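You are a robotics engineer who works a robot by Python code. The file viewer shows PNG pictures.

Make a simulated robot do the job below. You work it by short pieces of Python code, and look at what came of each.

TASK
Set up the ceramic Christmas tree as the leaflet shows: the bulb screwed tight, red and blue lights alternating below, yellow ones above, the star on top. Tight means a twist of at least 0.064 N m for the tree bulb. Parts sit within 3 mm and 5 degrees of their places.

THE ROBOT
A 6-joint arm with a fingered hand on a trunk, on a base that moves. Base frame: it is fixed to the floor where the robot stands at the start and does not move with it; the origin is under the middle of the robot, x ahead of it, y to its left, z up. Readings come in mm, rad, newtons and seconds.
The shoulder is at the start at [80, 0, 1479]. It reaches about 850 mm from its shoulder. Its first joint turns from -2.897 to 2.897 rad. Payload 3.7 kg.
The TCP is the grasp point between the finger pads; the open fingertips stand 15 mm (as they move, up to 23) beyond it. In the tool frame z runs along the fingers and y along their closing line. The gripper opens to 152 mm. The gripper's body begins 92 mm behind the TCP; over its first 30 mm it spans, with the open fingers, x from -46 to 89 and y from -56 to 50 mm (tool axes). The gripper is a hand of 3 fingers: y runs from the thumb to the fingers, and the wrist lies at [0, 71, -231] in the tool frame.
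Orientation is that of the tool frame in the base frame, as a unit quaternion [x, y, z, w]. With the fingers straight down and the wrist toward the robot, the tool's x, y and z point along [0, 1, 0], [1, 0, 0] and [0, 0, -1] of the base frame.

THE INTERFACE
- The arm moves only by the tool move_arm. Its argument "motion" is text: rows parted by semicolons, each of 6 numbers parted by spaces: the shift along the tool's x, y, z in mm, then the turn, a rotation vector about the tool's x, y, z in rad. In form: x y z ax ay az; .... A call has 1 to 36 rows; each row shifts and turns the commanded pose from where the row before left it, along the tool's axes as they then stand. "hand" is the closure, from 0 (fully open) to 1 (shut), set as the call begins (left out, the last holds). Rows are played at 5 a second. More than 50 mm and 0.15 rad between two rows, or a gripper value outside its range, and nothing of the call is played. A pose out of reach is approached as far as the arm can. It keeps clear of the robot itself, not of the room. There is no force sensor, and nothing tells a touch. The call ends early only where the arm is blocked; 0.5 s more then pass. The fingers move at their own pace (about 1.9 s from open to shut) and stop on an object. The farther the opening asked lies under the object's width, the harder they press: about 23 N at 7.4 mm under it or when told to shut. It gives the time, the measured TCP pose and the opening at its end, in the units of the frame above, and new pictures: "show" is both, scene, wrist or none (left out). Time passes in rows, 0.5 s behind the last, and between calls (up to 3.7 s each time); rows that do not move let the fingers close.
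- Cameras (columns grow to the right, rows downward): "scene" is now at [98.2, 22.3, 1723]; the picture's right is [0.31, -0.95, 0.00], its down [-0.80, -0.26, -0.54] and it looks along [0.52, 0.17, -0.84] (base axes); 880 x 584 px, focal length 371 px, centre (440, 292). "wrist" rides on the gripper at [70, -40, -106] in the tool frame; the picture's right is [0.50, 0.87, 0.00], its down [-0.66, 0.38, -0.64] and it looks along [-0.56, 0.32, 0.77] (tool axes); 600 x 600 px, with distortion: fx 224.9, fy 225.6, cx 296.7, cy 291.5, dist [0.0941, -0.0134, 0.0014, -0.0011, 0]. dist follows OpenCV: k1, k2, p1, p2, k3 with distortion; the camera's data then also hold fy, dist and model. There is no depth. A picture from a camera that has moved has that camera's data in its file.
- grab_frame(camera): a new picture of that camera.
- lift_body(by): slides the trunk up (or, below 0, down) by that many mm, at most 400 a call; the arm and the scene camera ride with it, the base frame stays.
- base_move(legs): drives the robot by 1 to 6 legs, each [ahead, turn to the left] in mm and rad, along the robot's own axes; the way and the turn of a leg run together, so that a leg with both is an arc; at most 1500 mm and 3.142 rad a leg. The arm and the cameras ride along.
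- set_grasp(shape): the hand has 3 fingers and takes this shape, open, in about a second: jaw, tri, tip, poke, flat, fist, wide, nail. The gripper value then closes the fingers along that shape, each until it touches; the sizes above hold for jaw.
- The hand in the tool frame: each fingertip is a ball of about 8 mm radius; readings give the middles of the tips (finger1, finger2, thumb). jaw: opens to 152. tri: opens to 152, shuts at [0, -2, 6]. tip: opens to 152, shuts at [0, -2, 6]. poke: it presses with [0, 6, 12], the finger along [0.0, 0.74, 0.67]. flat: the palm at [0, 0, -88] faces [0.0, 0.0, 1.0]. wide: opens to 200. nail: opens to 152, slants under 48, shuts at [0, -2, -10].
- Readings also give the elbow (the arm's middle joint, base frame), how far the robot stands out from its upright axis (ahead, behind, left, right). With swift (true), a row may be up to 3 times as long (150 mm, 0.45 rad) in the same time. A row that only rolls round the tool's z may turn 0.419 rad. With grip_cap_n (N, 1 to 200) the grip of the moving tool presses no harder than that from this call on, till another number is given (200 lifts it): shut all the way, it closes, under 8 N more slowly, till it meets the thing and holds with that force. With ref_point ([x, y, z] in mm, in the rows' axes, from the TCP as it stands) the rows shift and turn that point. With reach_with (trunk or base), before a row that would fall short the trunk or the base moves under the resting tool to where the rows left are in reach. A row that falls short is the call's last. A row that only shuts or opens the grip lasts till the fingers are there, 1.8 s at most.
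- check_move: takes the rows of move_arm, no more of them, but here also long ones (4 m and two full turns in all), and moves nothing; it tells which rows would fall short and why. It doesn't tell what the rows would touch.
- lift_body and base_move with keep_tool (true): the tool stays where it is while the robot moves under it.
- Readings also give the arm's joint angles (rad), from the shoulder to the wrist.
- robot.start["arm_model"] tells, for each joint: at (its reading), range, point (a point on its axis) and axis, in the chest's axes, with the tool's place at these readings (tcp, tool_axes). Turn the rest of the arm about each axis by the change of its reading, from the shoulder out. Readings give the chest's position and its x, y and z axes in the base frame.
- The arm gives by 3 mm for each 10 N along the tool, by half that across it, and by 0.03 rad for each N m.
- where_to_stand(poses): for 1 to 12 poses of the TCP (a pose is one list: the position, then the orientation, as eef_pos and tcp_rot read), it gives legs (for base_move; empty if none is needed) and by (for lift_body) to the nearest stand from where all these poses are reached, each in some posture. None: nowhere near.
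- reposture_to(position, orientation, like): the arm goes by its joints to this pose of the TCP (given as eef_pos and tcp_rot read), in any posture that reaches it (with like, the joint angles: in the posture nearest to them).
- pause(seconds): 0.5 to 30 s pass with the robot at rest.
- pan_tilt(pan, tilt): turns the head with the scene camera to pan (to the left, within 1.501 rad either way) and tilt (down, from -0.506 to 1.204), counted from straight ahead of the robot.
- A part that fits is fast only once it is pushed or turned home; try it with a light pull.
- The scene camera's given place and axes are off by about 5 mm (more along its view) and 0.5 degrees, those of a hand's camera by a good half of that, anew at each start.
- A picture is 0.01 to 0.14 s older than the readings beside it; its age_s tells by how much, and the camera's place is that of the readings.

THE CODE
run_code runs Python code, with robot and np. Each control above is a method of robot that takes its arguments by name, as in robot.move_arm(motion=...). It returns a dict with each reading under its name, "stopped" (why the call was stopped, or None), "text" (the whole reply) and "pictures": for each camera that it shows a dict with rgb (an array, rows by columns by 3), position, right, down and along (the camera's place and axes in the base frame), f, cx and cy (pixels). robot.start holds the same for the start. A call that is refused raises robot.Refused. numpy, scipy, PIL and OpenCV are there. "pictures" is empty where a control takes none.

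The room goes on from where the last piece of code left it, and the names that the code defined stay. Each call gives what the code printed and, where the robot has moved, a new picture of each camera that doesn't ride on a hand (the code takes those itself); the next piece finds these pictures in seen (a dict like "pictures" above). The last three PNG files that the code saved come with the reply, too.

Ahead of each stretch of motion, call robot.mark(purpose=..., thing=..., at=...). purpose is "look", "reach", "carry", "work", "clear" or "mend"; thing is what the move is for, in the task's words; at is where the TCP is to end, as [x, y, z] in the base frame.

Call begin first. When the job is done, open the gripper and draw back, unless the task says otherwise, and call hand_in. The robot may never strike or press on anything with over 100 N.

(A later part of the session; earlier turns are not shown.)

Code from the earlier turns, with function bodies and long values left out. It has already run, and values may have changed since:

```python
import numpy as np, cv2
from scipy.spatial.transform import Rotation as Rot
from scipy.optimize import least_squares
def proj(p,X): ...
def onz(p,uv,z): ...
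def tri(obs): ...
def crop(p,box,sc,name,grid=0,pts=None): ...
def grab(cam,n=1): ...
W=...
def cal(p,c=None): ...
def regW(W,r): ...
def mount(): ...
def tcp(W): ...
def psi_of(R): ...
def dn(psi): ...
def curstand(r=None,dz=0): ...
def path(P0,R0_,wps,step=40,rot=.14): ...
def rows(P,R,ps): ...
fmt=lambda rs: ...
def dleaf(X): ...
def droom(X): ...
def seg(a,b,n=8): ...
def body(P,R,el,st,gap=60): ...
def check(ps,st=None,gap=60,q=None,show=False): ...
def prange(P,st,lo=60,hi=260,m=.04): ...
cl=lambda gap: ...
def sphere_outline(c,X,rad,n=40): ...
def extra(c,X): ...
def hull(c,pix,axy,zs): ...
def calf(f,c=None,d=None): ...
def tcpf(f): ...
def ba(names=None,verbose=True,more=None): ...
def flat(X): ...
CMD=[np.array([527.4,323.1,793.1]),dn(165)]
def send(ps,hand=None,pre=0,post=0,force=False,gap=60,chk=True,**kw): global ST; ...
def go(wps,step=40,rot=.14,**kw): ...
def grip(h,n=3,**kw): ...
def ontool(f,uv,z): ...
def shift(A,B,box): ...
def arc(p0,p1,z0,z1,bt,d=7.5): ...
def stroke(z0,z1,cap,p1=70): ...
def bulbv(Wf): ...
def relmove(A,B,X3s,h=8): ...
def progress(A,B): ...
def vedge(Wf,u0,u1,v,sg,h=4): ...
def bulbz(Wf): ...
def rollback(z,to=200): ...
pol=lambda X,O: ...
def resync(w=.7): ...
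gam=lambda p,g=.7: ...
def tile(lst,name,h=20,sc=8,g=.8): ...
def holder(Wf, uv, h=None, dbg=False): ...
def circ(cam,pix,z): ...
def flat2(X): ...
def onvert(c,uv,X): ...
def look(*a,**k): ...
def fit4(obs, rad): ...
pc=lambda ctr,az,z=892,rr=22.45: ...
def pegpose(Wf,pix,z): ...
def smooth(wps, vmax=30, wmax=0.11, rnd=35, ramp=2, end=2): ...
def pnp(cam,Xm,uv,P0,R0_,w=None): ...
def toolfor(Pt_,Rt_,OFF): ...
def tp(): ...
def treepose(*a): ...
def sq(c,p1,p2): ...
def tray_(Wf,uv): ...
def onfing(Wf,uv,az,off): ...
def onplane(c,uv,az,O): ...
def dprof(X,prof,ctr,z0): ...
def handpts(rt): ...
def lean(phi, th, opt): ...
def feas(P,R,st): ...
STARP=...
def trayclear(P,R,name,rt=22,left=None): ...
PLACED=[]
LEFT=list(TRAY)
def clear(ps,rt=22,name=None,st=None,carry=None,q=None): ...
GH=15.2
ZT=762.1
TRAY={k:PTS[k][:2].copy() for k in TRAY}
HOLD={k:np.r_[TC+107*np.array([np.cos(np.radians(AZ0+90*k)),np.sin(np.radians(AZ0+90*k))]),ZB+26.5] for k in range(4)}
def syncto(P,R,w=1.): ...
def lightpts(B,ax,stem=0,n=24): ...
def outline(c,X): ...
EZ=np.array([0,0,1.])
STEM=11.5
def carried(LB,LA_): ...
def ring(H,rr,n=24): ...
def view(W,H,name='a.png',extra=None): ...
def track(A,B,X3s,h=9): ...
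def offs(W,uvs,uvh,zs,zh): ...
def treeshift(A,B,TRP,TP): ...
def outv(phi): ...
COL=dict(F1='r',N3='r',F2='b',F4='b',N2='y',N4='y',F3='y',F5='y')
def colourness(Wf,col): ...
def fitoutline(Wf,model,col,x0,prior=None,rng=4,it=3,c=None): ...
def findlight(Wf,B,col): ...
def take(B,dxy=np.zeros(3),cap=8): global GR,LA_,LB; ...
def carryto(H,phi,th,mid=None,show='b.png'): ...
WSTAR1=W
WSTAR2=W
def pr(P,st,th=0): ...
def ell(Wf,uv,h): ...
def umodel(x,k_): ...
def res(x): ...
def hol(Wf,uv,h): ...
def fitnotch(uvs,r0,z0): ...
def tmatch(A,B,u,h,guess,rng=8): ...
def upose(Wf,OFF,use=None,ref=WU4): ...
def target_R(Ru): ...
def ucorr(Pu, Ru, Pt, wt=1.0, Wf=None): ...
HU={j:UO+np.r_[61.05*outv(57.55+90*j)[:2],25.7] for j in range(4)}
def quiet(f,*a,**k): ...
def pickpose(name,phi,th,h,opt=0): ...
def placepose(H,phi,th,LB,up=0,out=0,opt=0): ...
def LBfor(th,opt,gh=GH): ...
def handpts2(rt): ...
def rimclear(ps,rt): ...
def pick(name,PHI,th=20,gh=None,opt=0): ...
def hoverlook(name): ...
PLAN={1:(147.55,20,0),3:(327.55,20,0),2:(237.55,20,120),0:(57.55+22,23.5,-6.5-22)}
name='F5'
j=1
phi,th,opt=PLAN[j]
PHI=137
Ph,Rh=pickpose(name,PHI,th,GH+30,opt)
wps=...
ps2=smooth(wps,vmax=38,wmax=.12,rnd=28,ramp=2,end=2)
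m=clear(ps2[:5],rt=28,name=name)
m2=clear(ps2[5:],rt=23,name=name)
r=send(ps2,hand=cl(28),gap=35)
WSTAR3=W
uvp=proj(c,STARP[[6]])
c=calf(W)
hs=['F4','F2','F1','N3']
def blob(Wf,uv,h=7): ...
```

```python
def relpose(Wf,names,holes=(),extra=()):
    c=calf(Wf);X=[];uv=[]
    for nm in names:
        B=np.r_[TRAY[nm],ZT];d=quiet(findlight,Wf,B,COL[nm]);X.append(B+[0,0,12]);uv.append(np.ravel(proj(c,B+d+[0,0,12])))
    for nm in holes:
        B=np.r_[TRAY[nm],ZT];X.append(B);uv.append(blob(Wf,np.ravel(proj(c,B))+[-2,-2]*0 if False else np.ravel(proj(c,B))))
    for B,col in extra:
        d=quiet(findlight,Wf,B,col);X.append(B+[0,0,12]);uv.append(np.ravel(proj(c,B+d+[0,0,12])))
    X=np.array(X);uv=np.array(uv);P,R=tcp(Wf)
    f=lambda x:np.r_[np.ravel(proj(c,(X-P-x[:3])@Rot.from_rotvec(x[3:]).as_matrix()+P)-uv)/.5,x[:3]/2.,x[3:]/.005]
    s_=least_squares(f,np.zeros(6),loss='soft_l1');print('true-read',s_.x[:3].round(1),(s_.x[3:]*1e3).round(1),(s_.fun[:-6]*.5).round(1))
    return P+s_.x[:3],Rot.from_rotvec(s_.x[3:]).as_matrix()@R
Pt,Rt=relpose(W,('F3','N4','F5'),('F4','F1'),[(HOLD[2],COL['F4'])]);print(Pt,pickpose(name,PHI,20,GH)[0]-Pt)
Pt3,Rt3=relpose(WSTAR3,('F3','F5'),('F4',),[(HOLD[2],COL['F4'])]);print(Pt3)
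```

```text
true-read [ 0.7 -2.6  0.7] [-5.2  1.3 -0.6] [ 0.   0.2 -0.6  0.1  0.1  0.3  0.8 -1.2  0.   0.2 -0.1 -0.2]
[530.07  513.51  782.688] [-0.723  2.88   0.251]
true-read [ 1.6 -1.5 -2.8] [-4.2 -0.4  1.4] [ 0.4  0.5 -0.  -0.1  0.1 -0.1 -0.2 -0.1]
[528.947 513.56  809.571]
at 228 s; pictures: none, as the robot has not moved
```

```python
r=go([(CMD[0]+[-.7,3.0,0],CMD[1])],hand=1.0,post=3,grip_cap_n=8,gap=20);look(r,save=None,n=5)
crop(gam(W,.9),(245,215,350,320),7,'a.png',grid=10)
LB=np.array([-.5,-5.1,20.2]);LA_=lean(0,20,0).T@EZ
P1,R1=CMD[0].copy(),CMD[1].copy()
def planup(j,mids,LB):
    phi,th,opt=PLAN[j];P1,R1=CMD[0].copy(),CMD[1].copy();ph0=57.55+90*j
    pp=lambda up,out:(lambda p:(p[0]+out*outv(ph0),p[1]))(placepose(HU[j],phi,th,LB,up,0,opt))
    ps=path(P1,R1,[(P1+[0,0,16],R1,8)]);sv=list(CMD);CMD[0],CMD[1]=ps[-1]
    wps=[(P1+[0,0,60],R1)]+mids+[pp(STEM+22,40),pp(STEM+22,4),pp(STEM+12,2)]
    ps2=smooth(wps,vmax=34,wmax=.125,rnd=16,ramp=1,end=2);CMD[0],CMD[1]=sv
    m=clear(ps2[1:],rt=12.5,carry=carried(LB,LA_),name=name);q=check(ps+ps2,gap=12);return ps+ps2,m
pl,m=planup(1,[(np.array([575,548,950.]),lean(142,20,0))],LB);check(pl,gap=12,show=True)
```

```text
n 1 margin 0.63 leaflet 162 room 100 maxstep 0.02 q end [-0.99  0.41  0.    0.67  0.35 -0.88  2.05]
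W105 tcp [527.3 519.1 781.3] read [527.4, 520.2, 783.7] psi 137.4 tilt 20.11 gap 5.5 tips [[9.8, 5.9, 7.1], [-12.0, 6.9, 6.8], [0.7, -10.7, 6.3]] t 229.0 stopped None
  cmd [528.6 519.4 782.9] psi 137.0 cam-cmd [-1.3 -0.3 -1.6] [-5.5  2.6  4.6] read-cmd [-1.2  0.8  0.8] [-5.7  3.6  5.9]
{'tree': 46.6, 'tray': 20.0, 'placed': 45.2, 'upper': 8.2}
n 13 margin 0.20 leaflet 135 room 54 maxstep 0.18 q end [-0.71  0.51  0.    1.38  0.35 -1.79  1.88]
[529. 519. 791.] 137 [-0.99  0.38  0.    0.76  0.34 -0.94  2.07] 0.72 [ 503.  306. 1174.] 155
[529. 519. 799.] 137 [-0.99  0.35  0.    0.83  0.33 -0.99  2.09] 0.8 [ 503.  299. 1170.] 150
[529. 519. 815.] 137 [-0.99  0.32  0.    0.96  0.31 -1.07  2.13] 0.88 [ 502.  288. 1165.] 143
[531. 521. 846.] 137 [-0.98  0.28  0.    1.14  0.29 -1.22  2.16] 0.79 [ 502.  277. 1160.] 136
[542. 528. 874.] 138 [-0.96  0.29  0.    1.24  0.29 -1.33  2.15] 0.67 [ 505.  277. 1161.] 135
[554. 535. 903.] 140 [-0.93  0.3   0.    1.33  0.3  -1.44  2.13] 0.56 [ 510.  282. 1163.] 136
[567. 543. 931.] 141 [-0.9   0.33  0.    1.39  0.3  -1.55  2.11] 0.46 [ 515.  290. 1167.] 139
[581. 553. 957.] 143 [-0.87  0.37  0.    1.42  0.31 -1.63  2.08] 0.37 [ 521.  302. 1173.] 145
[598. 568. 979.] 145 [-0.84  0.44  0.    1.41  0.32 -1.7   2.03] 0.31 [ 530.  320. 1184.] 157
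[ 616.  582. 1001.] 146 [-0.81  0.5   0.    1.37  0.33 -1.75  1.98] 0.26 [ 540.  337. 1196.] 172
[ 637.  582. 1013.] 148 [-0.76  0.53  0.    1.37  0.34 -1.79  1.94] 0.21 [ 551.  342. 1201.] 176
[ 653.  572. 1010.] 148 [-0.72  0.51  0.    1.39  0.35 -1.81  1.9 ] 0.2 [ 557.  335. 1198.] 169
[ 657.  570. 1003.] 148 [-0.71  0.51  0.    1.38  0.35 -1.79  1.88] 0.22 [ 558.  332. 1197.] 166
n 13 margin 0.20 leaflet 135 room 54 maxstep 0.18 q end [-0.71  0.51  0.    1.38  0.35 -1.79  1.88]
at 229 s; pictures: scene, a.png
```

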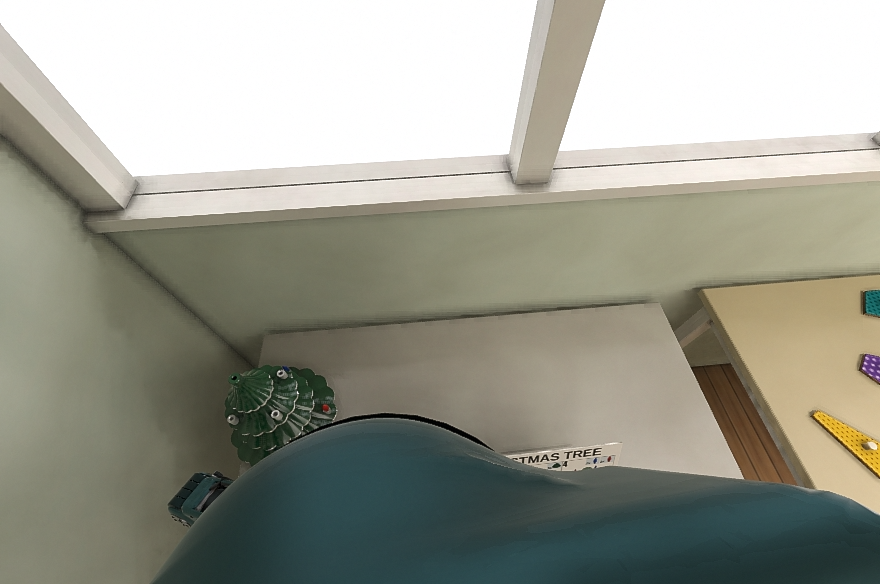

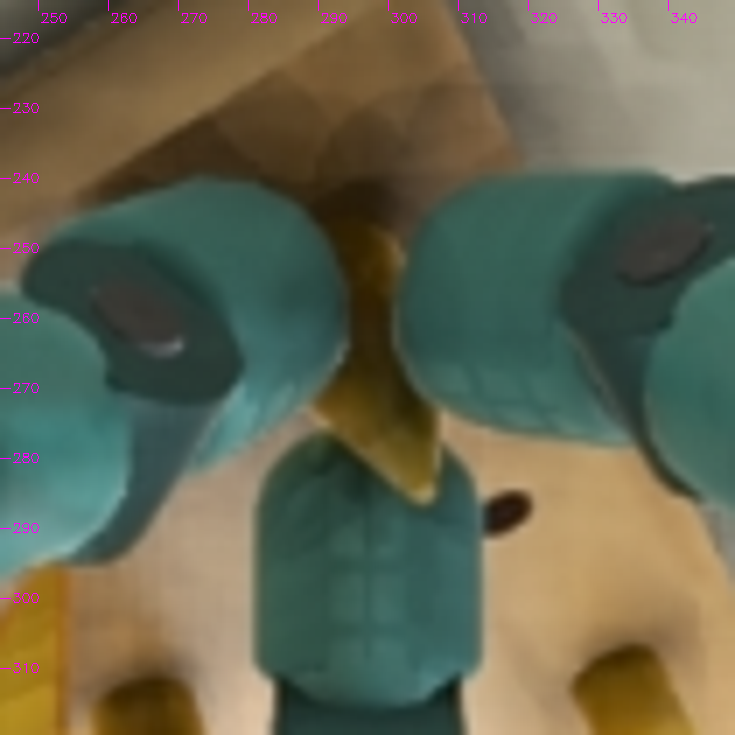

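```python
LEFT.remove(name)
robot.mark(purpose='carry',thing='yellow light',at=placepose(HU[j],phi,th,LB,0,0,opt)[0].tolist())
r=send(pl,gap=12);look(r,save='b.png',n=5);view(W,HU[j]);P,R=tcp(W);print(P+R@(LB-LA_*STEM)-HU[j])
```

```text
n 13 margin 0.20 leaflet 135 room 54 maxstep 0.18 q end [-0.71  0.51  0.    1.38  0.35 -1.79  1.88]
W106 tcp [ 657.   570.4 1001.3] read [655.7, 570.1, 1002.5] psi 147.7 tilt 19.98 gap 6.4 tips [[10.8, 4.9, 6.2], [-11.7, 5.7, 5.8], [0.7, -10.7, 6.3]] t 232.1 stopped None
  cmd [ 657.1  570.  1002.9] psi 147.6 cam-cmd [-0.1  0.4 -1.6] [-3.1  2.4  0.5] read-cmd [-1.4  0.1 -0.4] [-1.2  2.9 -0.4]
[-1.886  1.396 10.416]
at 232 s; pictures: scene, b.png, a.png
```

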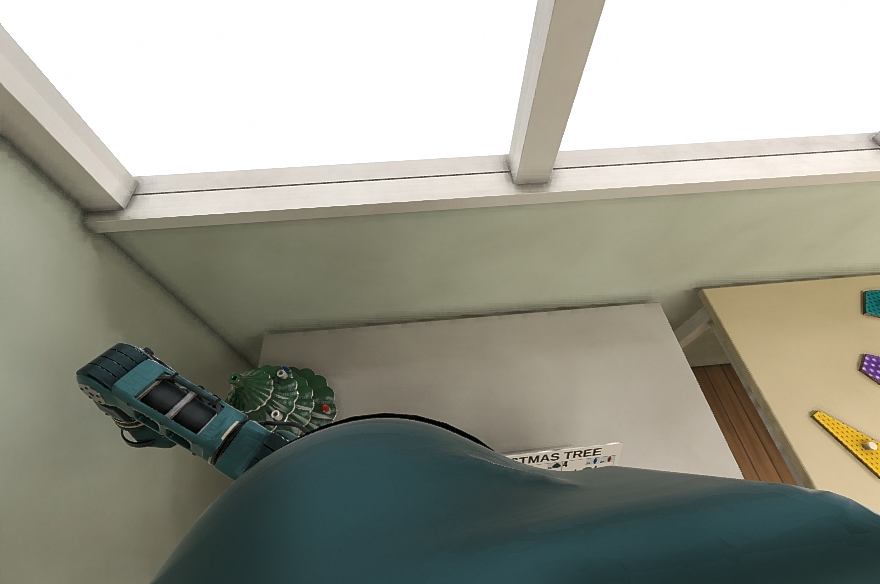

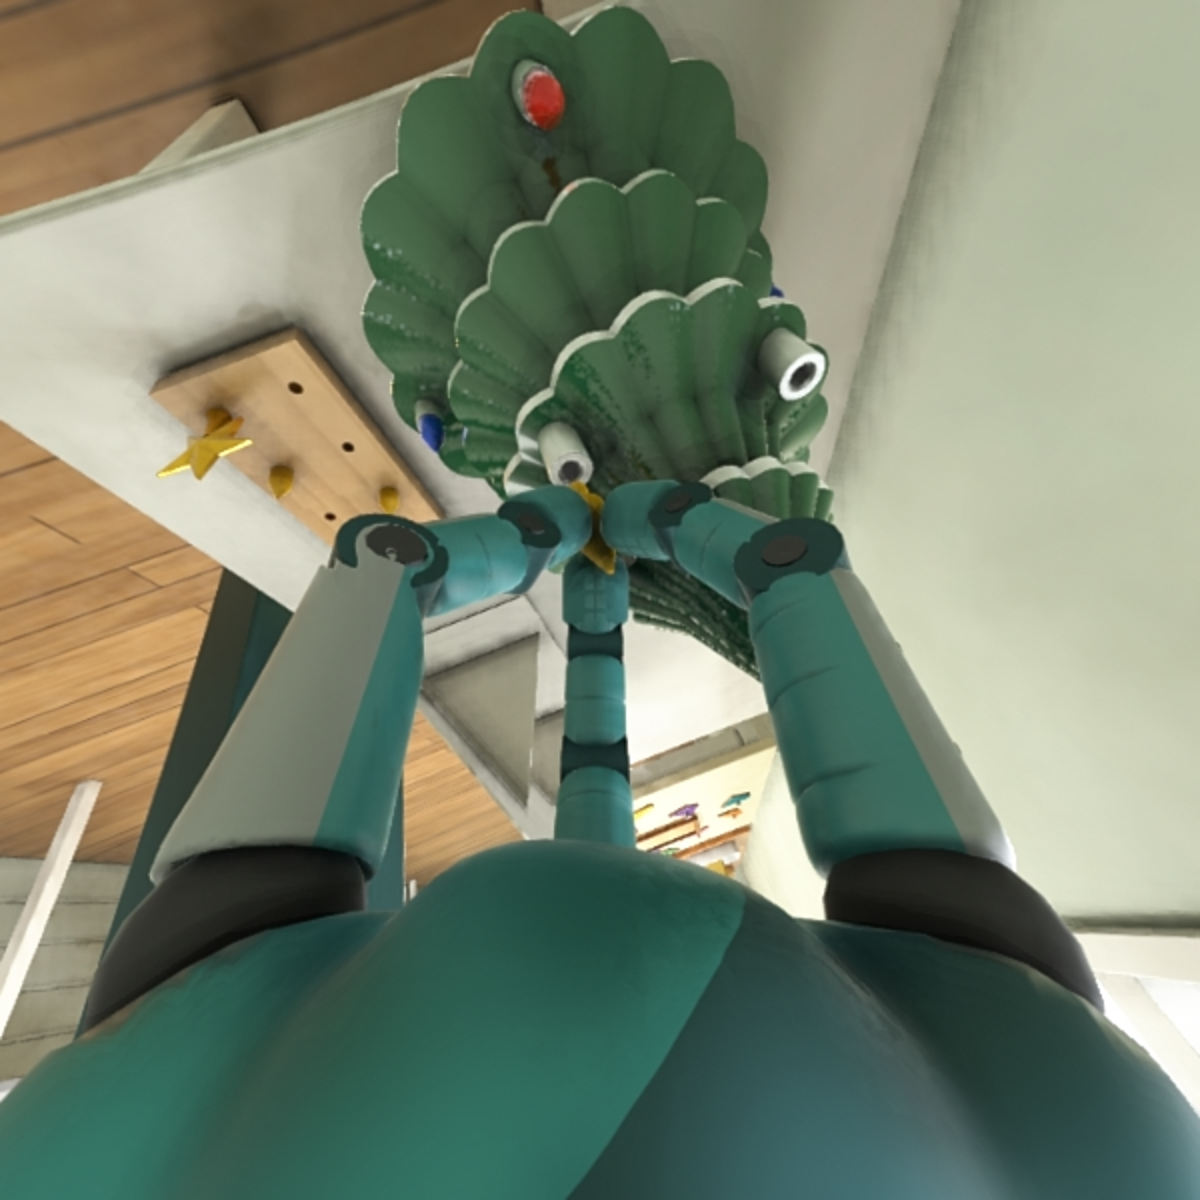

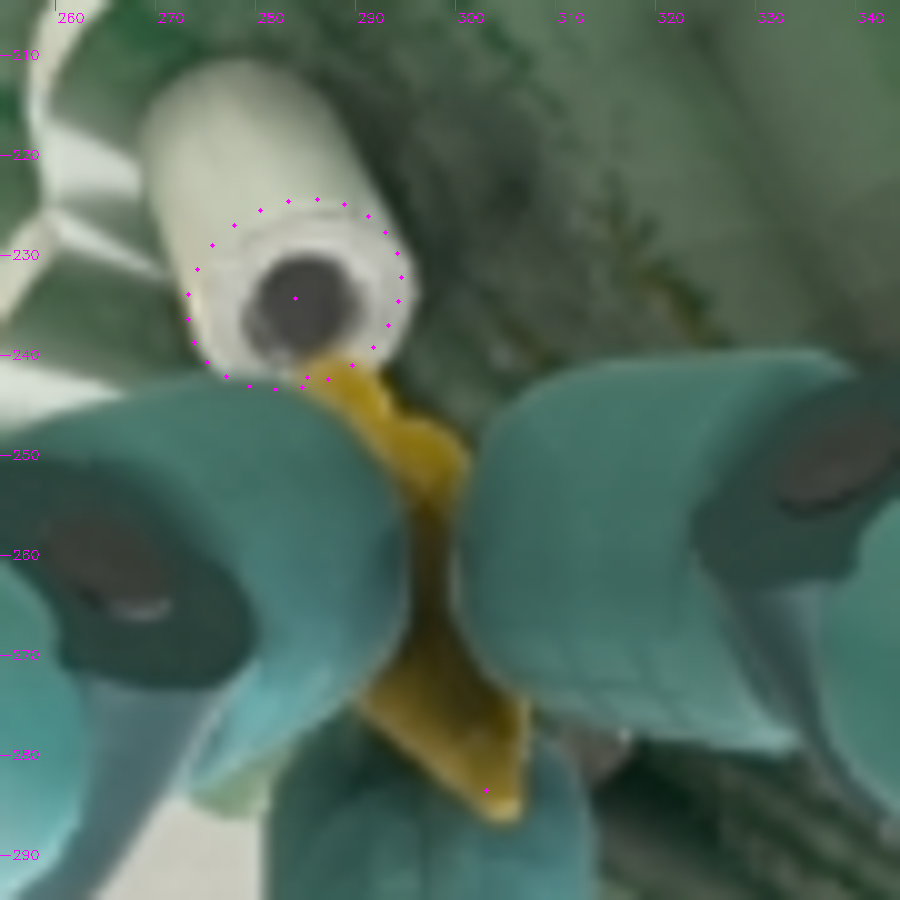

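```python
LB=np.array([-.5,-4.9,19.6])
P,R=tcp(W);zs=(P+R@(LB-LA_*STEM))[2]
d=offs(W,(288.0,243.7),(284.7,234.9),zs,HU[j][2]);print(zs,d)
P0=CMD[0].copy();dz=HU[j][2]+3.5-zs
r=go([(P0+d+[0,0,dz],CMD[1],5)],gap=12)
look(r,save=None,n=5);view(W,HU[j]);P,R=tcp(W);print((P+R@(LB-LA_*STEM))-HU[j])
```

```text
969.7487164194287 [ 0.615 -0.83   0.   ]
n 2 margin 0.23 leaflet 164 room 76 maxstep 0.01 q end [-0.71  0.5   0.    1.36  0.35 -1.77  1.87]
W107 tcp [656.8 569.3 994.4] read [658.3, 569.6, 996.1] psi 147.6 tilt 19.94 gap 6.4 tips [[10.8, 4.9, 6.2], [-11.7, 5.7, 5.8], [0.7, -10.7, 6.3]] t 232.9 stopped None
  cmd [657.7 569.2 995.4] psi 147.6 cam-cmd [-0.9  0.1 -1. ] [-2.9  3.2 -0.6] read-cmd [0.6 0.4 0.7] [-5.6  2.7 -1. ]
[-2.085  0.305  4.123]
at 233 s; pictures: scene, a.png
```

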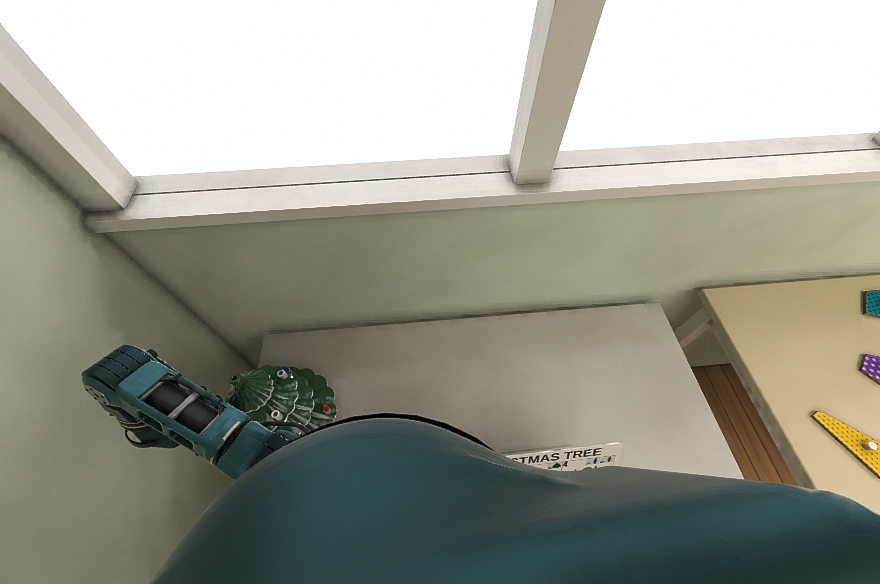

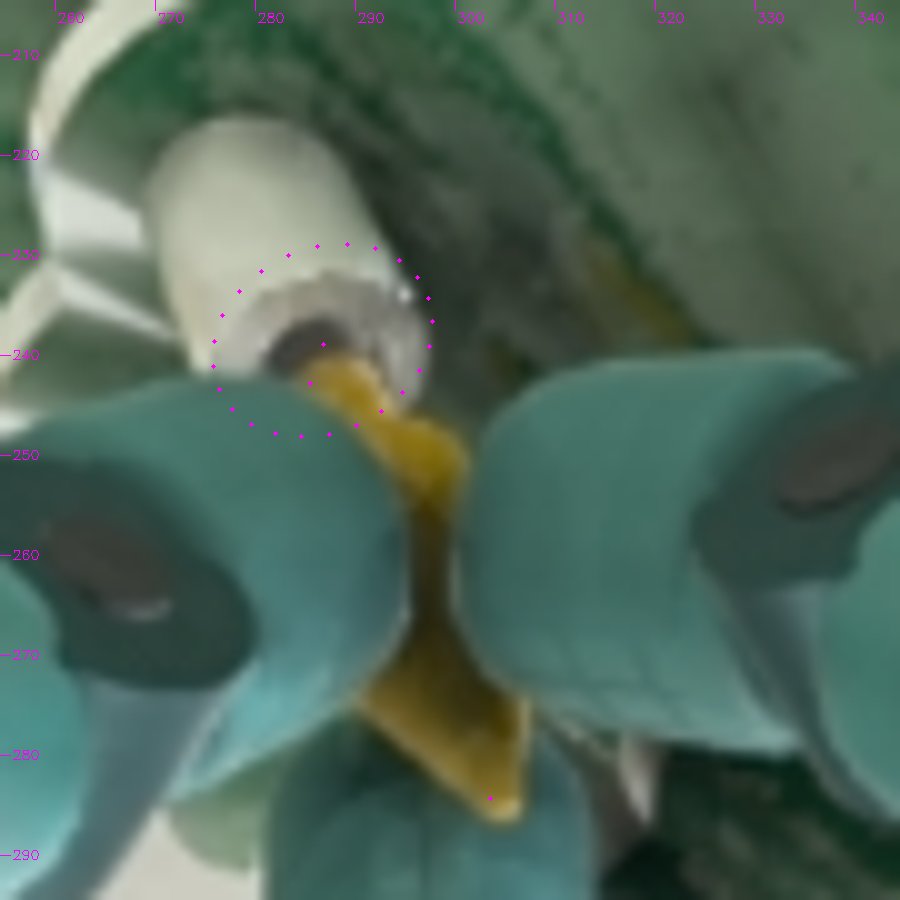

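```python
Wa=W
d=offs(W,(288.0,243.7),(286.1,241.3),HU[j][2]+3.2,HU[j][2]);print(d)
P0=CMD[0].copy()
r=go([(P0+d*.6+[0,0,-3],CMD[1],5),(P0+d*.6+[0,0,-14.5],CMD[1],4)],gap=12)
look(r,save=None,n=5);view(W,HU[j]);P,R=tcp(W);print((P+R@LB)-HU[j])
c=calf(W);crop(gam(W,.8),(170,0,450,300),3.5,'b.png',grid=20,pts=np.vstack([proj(c,ring(HU[0],7.85)),proj(c,ring(HOLD[1],7.85))]))
```

```text
[-0.49  -0.259  0.   ]
n 4 margin 0.25 leaflet 162 room 76 maxstep 0.01 q end [-0.71  0.49  0.    1.32  0.34 -1.72  1.86]
W108 tcp [656.4 570.  981. ] read [656.1, 569.5, 980.8] psi 147.7 tilt 19.94 gap 6.5 tips [[10.8, 4.9, 6.2], [-11.7, 5.7, 5.8], [0.7, -10.7, 6.3]] t 234.2 stopped None
  cmd [657.4 569.  980.9] psi 147.6 cam-cmd [-1.   1.   0.2] [-2.   2.5  1.2] read-cmd [-1.3  0.5 -0.1] [-4.7  1.  -0.7]
[-2.399  1.075  2.249]
at 234 s; pictures: scene, a.png, b.png
```

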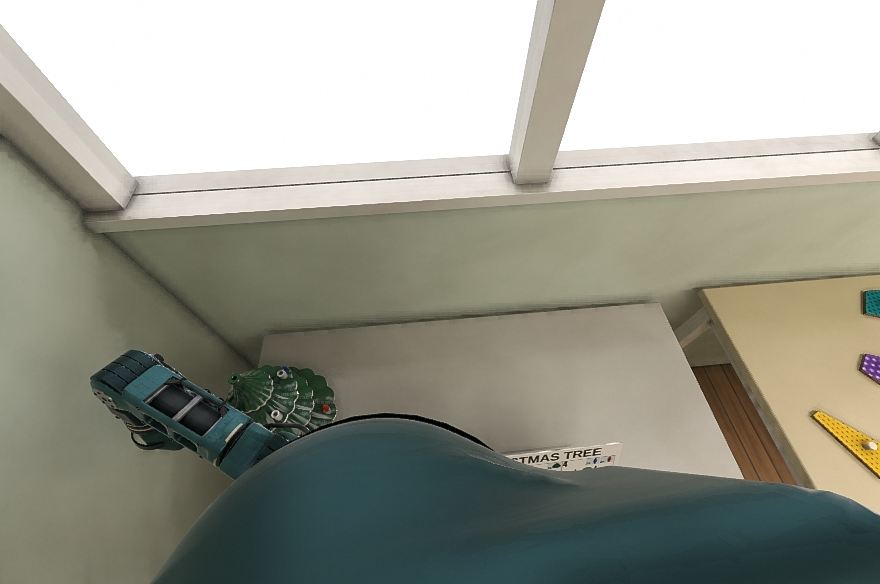

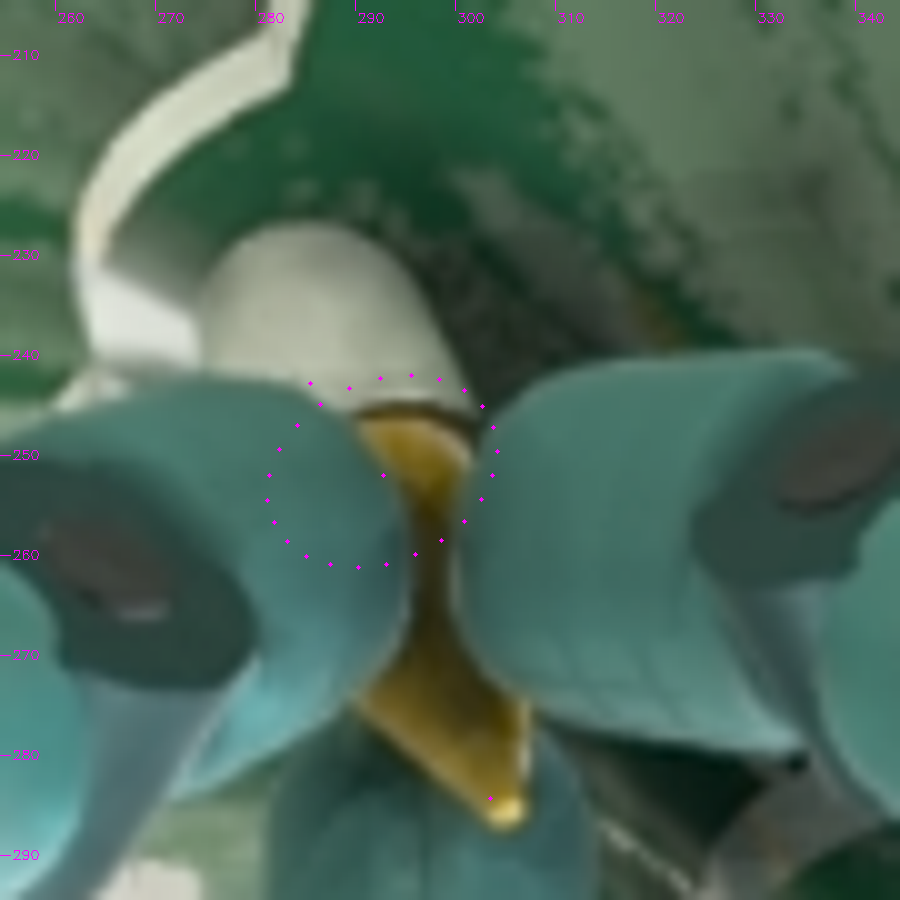

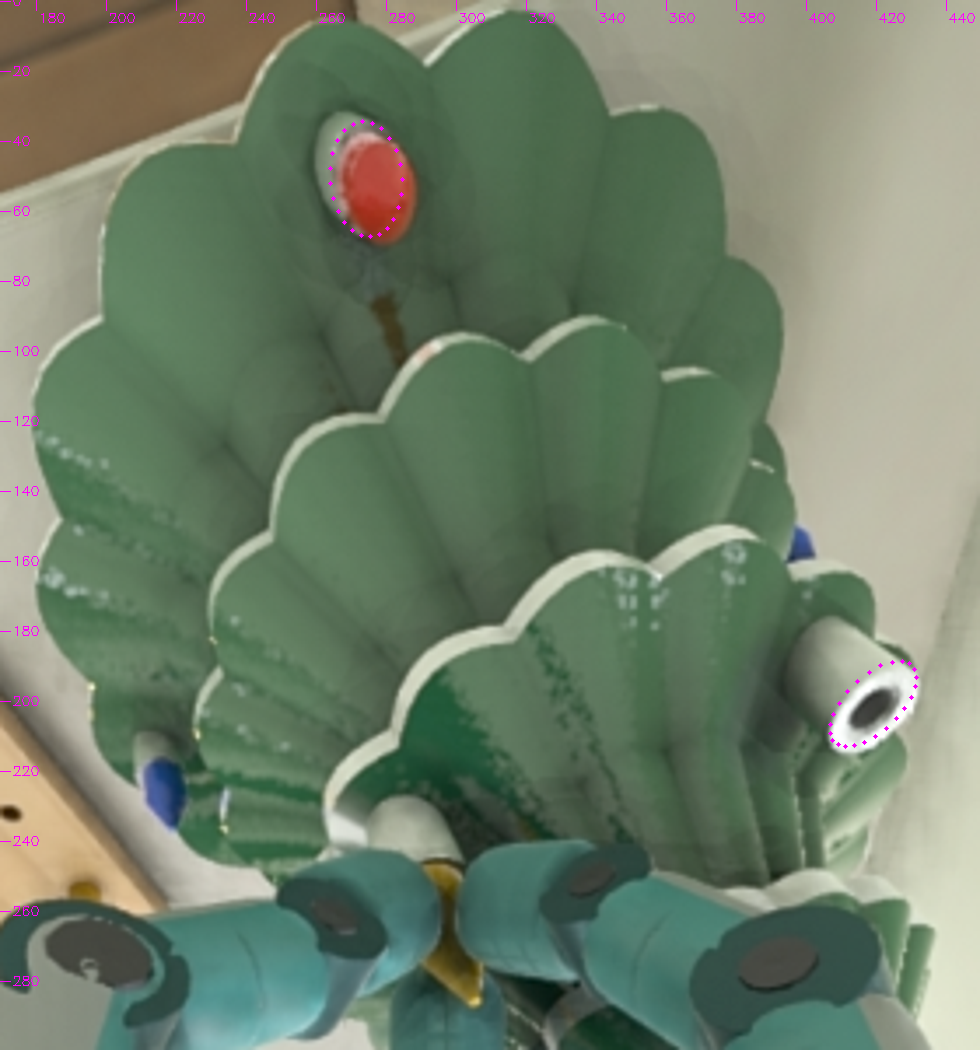

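```python
def release(j,gap=21,up=.5):
    ph0=57.55+90*j;P0=CMD[0].copy()+[0,0,up]+.5*outv(ph0)
    robot.mark(purpose='clear',thing='yellow light',at=(P0+[0,0,32]+5*outv(ph0)).tolist())
    r=go([(P0,CMD[1])],hand=cl(gap),post=2,grip_cap_n=8,gap=gap);look(r,save=None,n=5);view(W,HU[j]);PLACED.append(HU[j].copy())
    P0,R0=CMD[0].copy(),CMD[1].copy()
    return path(P0,R0,[(P0+[0,0,10]+outv(ph0),R0,10),(P0+[0,0,28]+5*outv(ph0),R0,20)])
ps=release(j)
for j_ in HU: HU[j_][2]=960.0
name='N4';j=3;phi,th,opt=PLAN[j];PHI=283
Ph,Rh=pickpose(name,PHI,th,GH+30,opt)
sv=list(CMD);CMD[0],CMD[1]=ps[-1]
wps=[(ps[-1][0]+28*outv(150)+[0,0,6],lean(150,20,0)),(np.array([585,555,945.]),lean(180,24,0)),(np.array([545,490,885.]),lean(230,25,0)),(Ph+[12,-8,40],lean(PHI-12,21,0)),(Ph,Rh)]
ps2=smooth(wps,vmax=34,wmax=.135,rnd=20,ramp=1,end=2);CMD[0],CMD[1]=sv
m=clear(ps2,rt=22,name=name);check(ps+ps2,show=True,gap=28)
```

```text
n 1 margin 0.29 leaflet 163 room 76 maxstep 0.00 q end [-0.72  0.49  0.    1.31  0.34 -1.72  1.86]
W109 tcp [656.4 570.1 980.9] read [656.1, 569.6, 980.6] psi 147.7 tilt 19.93 gap 20.2 tips [[17.8, 10.4, 5.4], [-16.8, 10.4, 6.9], [0.6, -18.1, 6.0]] t 235.7 stopped None
  cmd [657.  569.3 981.4] psi 147.6 cam-cmd [-0.6  0.9 -0.5] [-2.9  3.3  1.4] read-cmd [-0.9  0.3 -0.8] [-4.7  1.  -0.7]
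{'tree': 52.2, 'tray': 22.3, 'placed': 23.5, 'upper': 27.4}
[657. 570. 986.] 148 [-0.72  0.5   0.    1.33  0.35 -1.74  1.86] 0.27 [ 557.  330. 1195.] 163
[656. 570. 991.] 148 [-0.72  0.5   0.    1.35  0.35 -1.75  1.87] 0.25 [ 557.  331. 1195.] 164
[ 653.  572. 1009.] 148 [-0.73  0.51  0.    1.39  0.35 -1.81  1.9 ] 0.2 [ 557.  335. 1197.] 168
[ 639.  580. 1012.] 149 [-0.76  0.52  0.    1.39  0.35 -1.81  1.91] 0.2 [ 551.  339. 1200.] 173
[ 622.  581. 1004.] 155 [-0.8   0.5   0.    1.39  0.34 -1.81  1.85] 0.19 [ 541.  336. 1195.] 171
[611. 573. 987.] 162 [-0.83  0.45  0.    1.41  0.33 -1.81  1.74] 0.19 [ 533.  324. 1186.] 161
[600. 566. 969.] 170 [-0.86  0.41  0.    1.41  0.31 -1.81  1.63] 0.2 [ 525.  312. 1178.] 152
[589. 558. 952.] 177 [-0.89  0.36  0.    1.42  0.29 -1.8   1.51] 0.2 [ 517.  299. 1171.] 144
[581. 549. 939.] 185 [-0.91  0.31  0.    1.44  0.28 -1.81  1.4 ] 0.19 [ 512.  285. 1164.] 136
[575. 539. 930.] 192 [-0.92  0.27  0.    1.48  0.27 -1.83  1.27] 0.17 [ 509.  271. 1158.] 129
[569. 529. 921.] 200 [-0.93  0.22  0.    1.51  0.25 -1.85  1.15] 0.16 [ 506.  256. 1153.] 124
[563. 519. 912.] 208 [-0.94  0.18  0.    1.54  0.23 -1.86  1.02] 0.15 [ 503.  242. 1148.] 120
[557. 509. 903.] 215 [-0.95  0.13  0.    1.56  0.21 -1.87  0.89] 0.14 [ 501.  228. 1145.] 117
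[551. 500. 894.] 223 [-0.96  0.09  0.    1.58  0.18 -1.87  0.75] 0.14 [ 499.  215. 1142.] 117
[545. 490. 885.] 230 [-0.96  0.06  0.    1.59  0.15 -1.86  0.62] 0.14 [ 497.  203. 1139.] 117
[538. 482. 879.] 238 [-0.97  0.04  0.    1.59  0.13 -1.87  0.49] 0.13 [ 496.  195. 1138.] 118
[531. 475. 873.] 245 [-0.98  0.02  0.    1.59  0.09 -1.88  0.36] 0.13 [ 495.  189. 1137.] 119
[523. 467. 867.] 253 [-0.98 -0.    0.    1.59  0.06 -1.89  0.23] 0.12 [ 494.  183. 1137.] 120
[516. 459. 861.] 260 [-0.99 -0.02  0.    1.59  0.03 -1.88  0.1 ] 0.12 [ 494.  178. 1136.] 120
[509. 452. 855.] 268 [-1.   -0.03  0.    1.58 -0.01 -1.88 -0.02] 0.13 [ 493.  174. 1136.] 121
[502. 452. 838.] 275 [-1.02 -0.01  0.    1.5  -0.05 -1.82 -0.14] 0.19 [ 493.  179. 1136.] 120
[497. 455. 821.] 280 [-1.04  0.02  0.    1.4  -0.07 -1.75 -0.21] 0.25 [ 493.  189. 1137.] 120
[494. 457. 813.] 283 [-1.04  0.03  0.    1.35 -0.08 -1.72 -0.24] 0.29 [ 492.  194. 1138.] 120
n 23 margin 0.12 leaflet 117 room 58 maxstep 0.13 q end [-1.04  0.03  0.    1.35 -0.08 -1.72 -0.24]
at 236 s; pictures: scene, a.png
```

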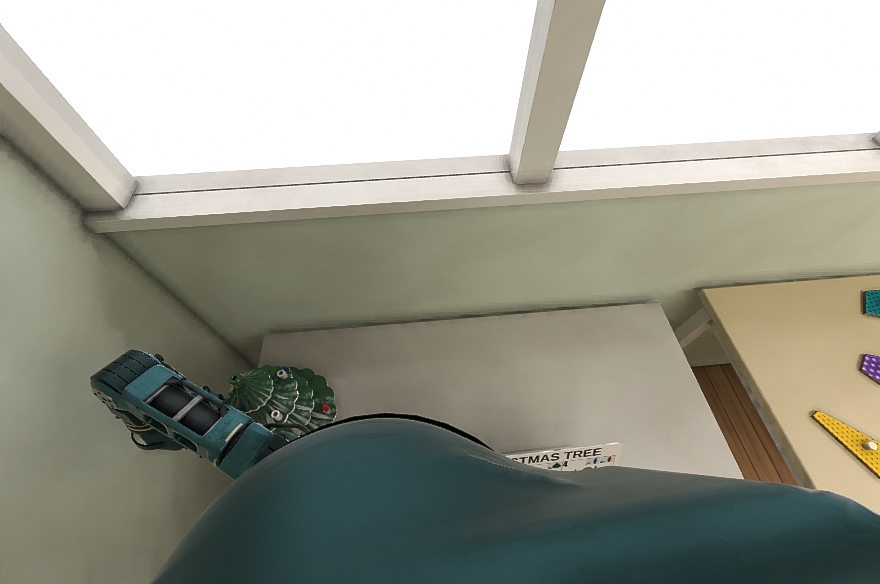

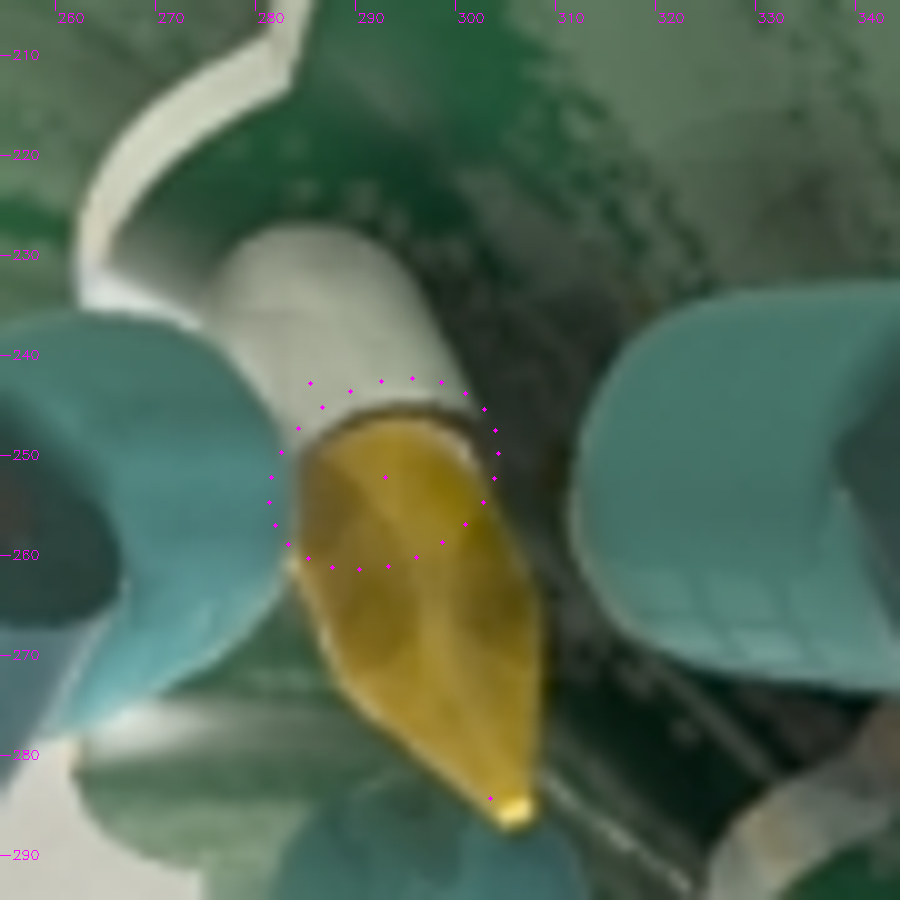

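```python
send(ps,gap=21)
robot.mark(purpose='reach',thing='yellow light',at=Ph.tolist())
r=send(ps2,hand=cl(28),gap=28);look(r,save='b.png',n=5);hoverlook(name);WSTAR5=W
S=grab('scene',6);crop(gam(S,.8),(205,345,355,475),6.5,'c.png',grid=10)
```

```text
n 3 margin 0.20 leaflet 163 room 72 maxstep 0.05 q end [-0.73  0.51  0.    1.39  0.35 -1.81  1.9 ]
n 20 margin 0.12 leaflet 117 room 58 maxstep 0.13 q end [-1.04  0.03  0.    1.35 -0.08 -1.72 -0.24]
W110 tcp [493.  457.1 813.9] read [492.5, 455.7, 814.1] psi 283.4 tilt 19.98 gap 27.4 tips [[20.3, 11.3, 6.9], [-19.6, 11.6, 6.9], [-0.6, -22.4, 6.0]] t 241.3 stopped None
  cmd [494.4 456.7 812.9] psi 283.0 cam-cmd [-1.4  0.5  1. ] [-0.9  2.   7.1] read-cmd [-1.9 -1.   1.2] [-1.   1.3  7.5]
light off [-0.17 -0.24] 0.28 50
at 241 s; pictures: scene, b.png, a.png, c.png
```

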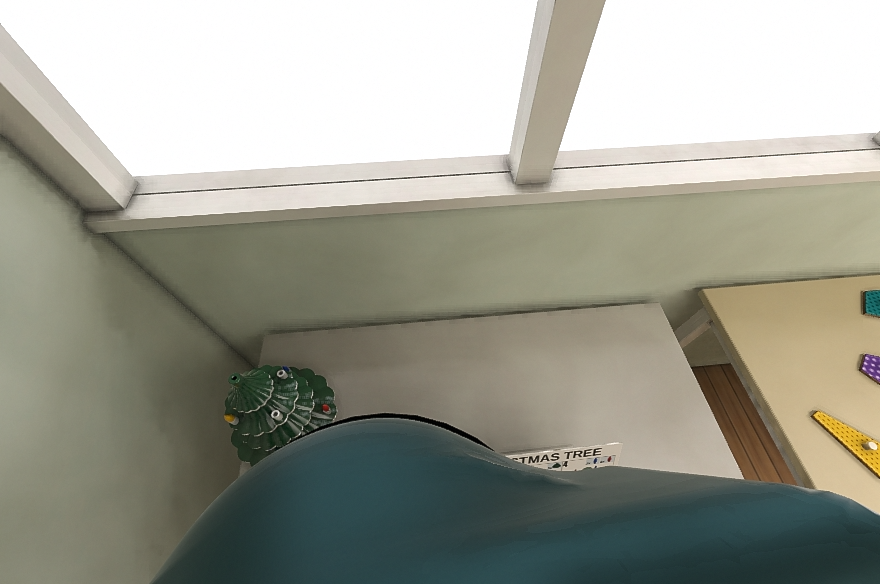

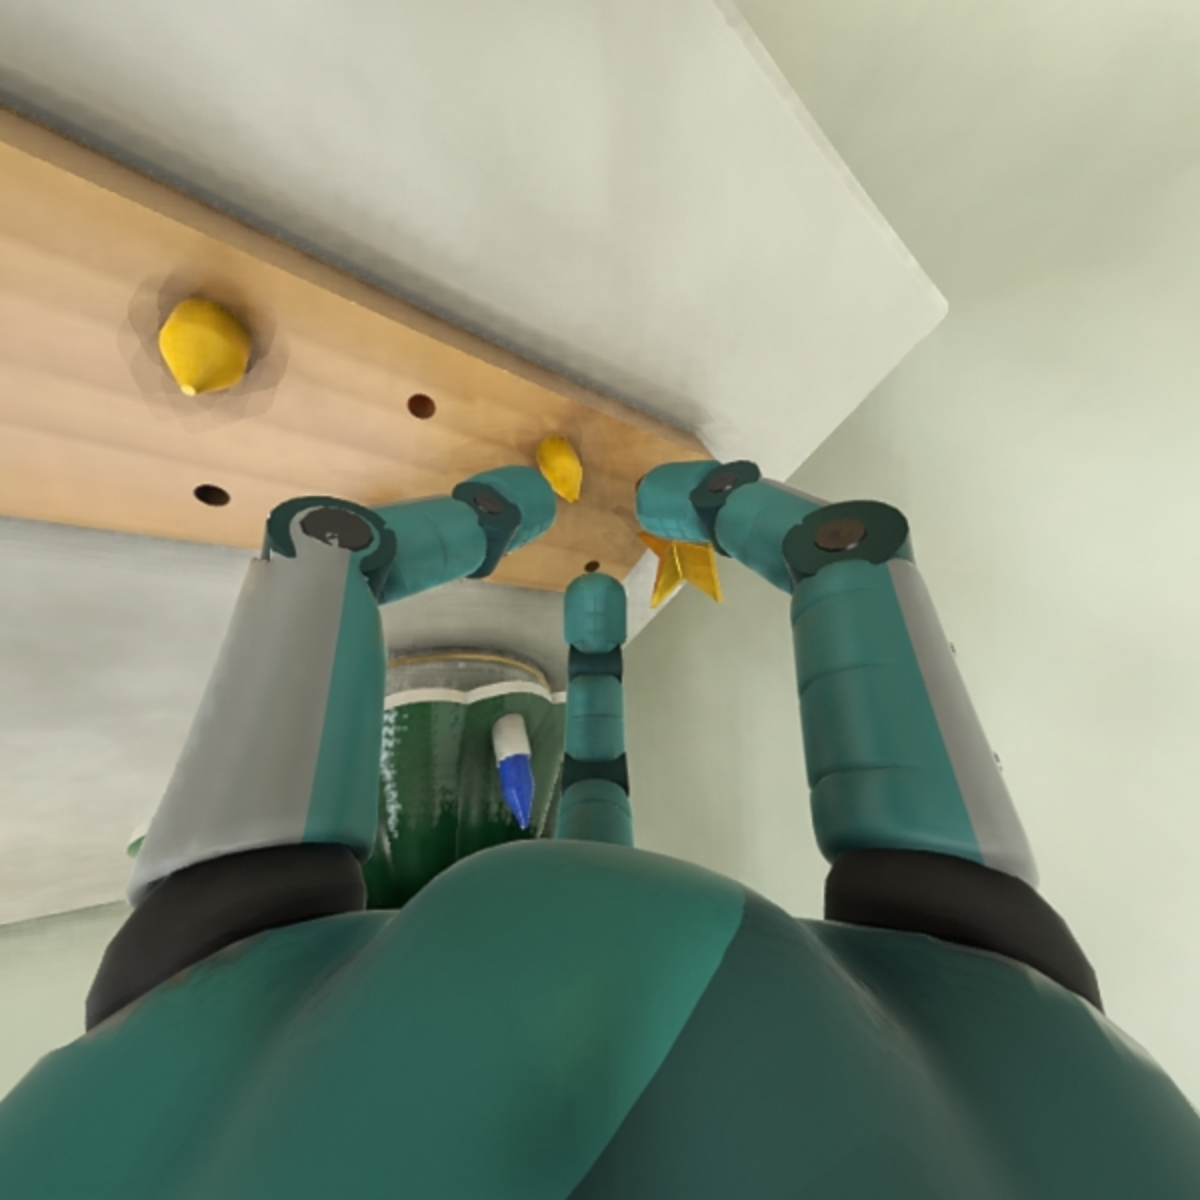

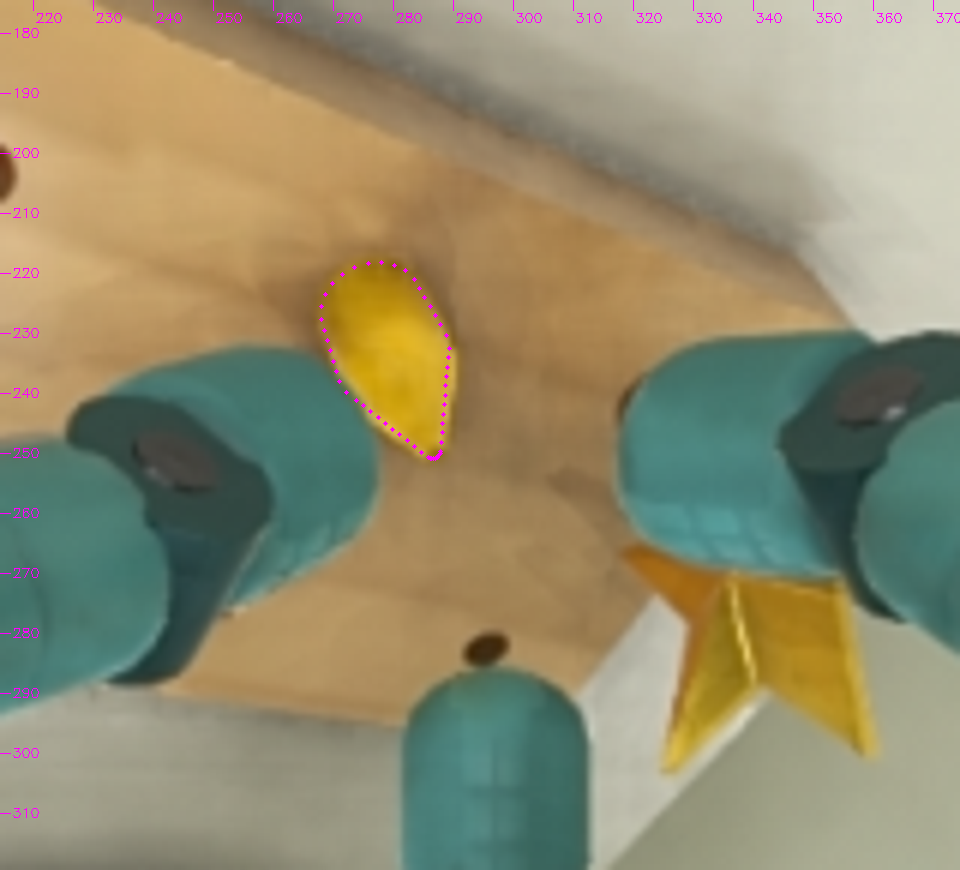

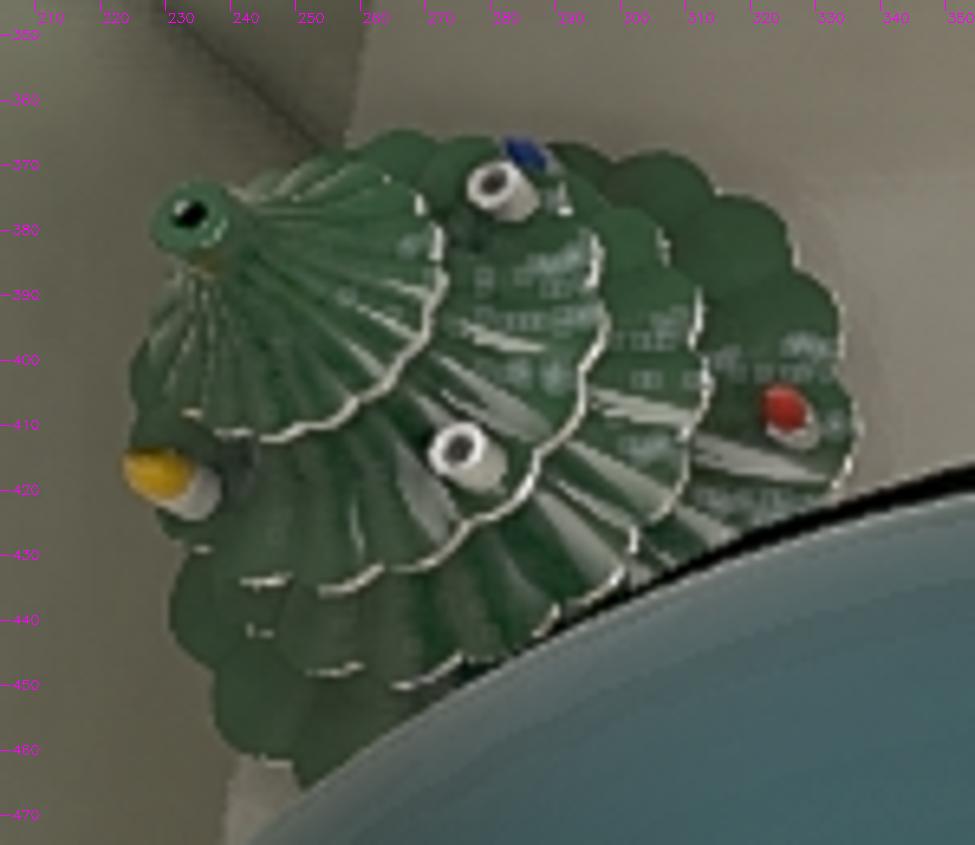

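```python
err,B=pick(name,PHI);WSTAR6=W
Pt,Rt=relpose(W,('N4','N2'),('N3','F5','F2'));print(pickpose(name,PHI,20,GH)[0]-Pt)
crop(W,(100,150,500,450),2.5,'b.png',grid=20)
```

```text
light off [-0.17 -0.24] 0.28 50
{'tree': 56.8, 'tray': 14.7, 'placed': 60.5, 'upper': 99.0}
n 4 margin 0.33 leaflet 118 room 249 maxstep 0.05 q end [-1.04  0.07  0.    1.17 -0.08 -1.59 -0.23]
W111 tcp [495.3 456.  782.9] read [493.8, 456.1, 782.8] psi 282.7 tilt 19.97 gap 27.7 tips [[20.3, 11.3, 6.9], [-19.6, 11.6, 6.9], [-0.6, -22.4, 6.0]] t 242.4 stopped None
  cmd [494.4 456.7 782.9] psi 283.0 cam-cmd [ 0.9 -0.6 -0. ] [-0.9  1.7 -4.3] read-cmd [-0.6 -0.6 -0.1] [ 0.3  3.6 -4.5]
light off [-0.28 -2.44] 0.41 60
centre error [-1.2 -1.8  0. ]
code145:5: RuntimeWarning: invalid value encountered in scalar divide
  return np.array([u+(w*xx).sum()/w.sum(),v+(w*yy).sum()/w.sum()])
Traceback (most recent call last):
  File "code153", line 2, in <module>
    Pt,Rt=relpose(W,('N4','N2'),('N3','F5','F2'));print(pickpose(name,PHI,20,GH)[0]-Pt)
          ~~~~~~~^^^^^^^^^^^^^^^^^^^^^^^^^^^^^^^^
  File "code146", line 11, in relpose
    s_=least_squares(f,np.zeros(6),loss='soft_l1');print('true-read',s_.x[:3].round(1),(s_.x[3:]*1e3).round(1),(s_.fun[:-6]*.5).round(1))
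ValueError: Residuals are not finite in the initial point.
at 242 s; pictures: scene, a.png
```

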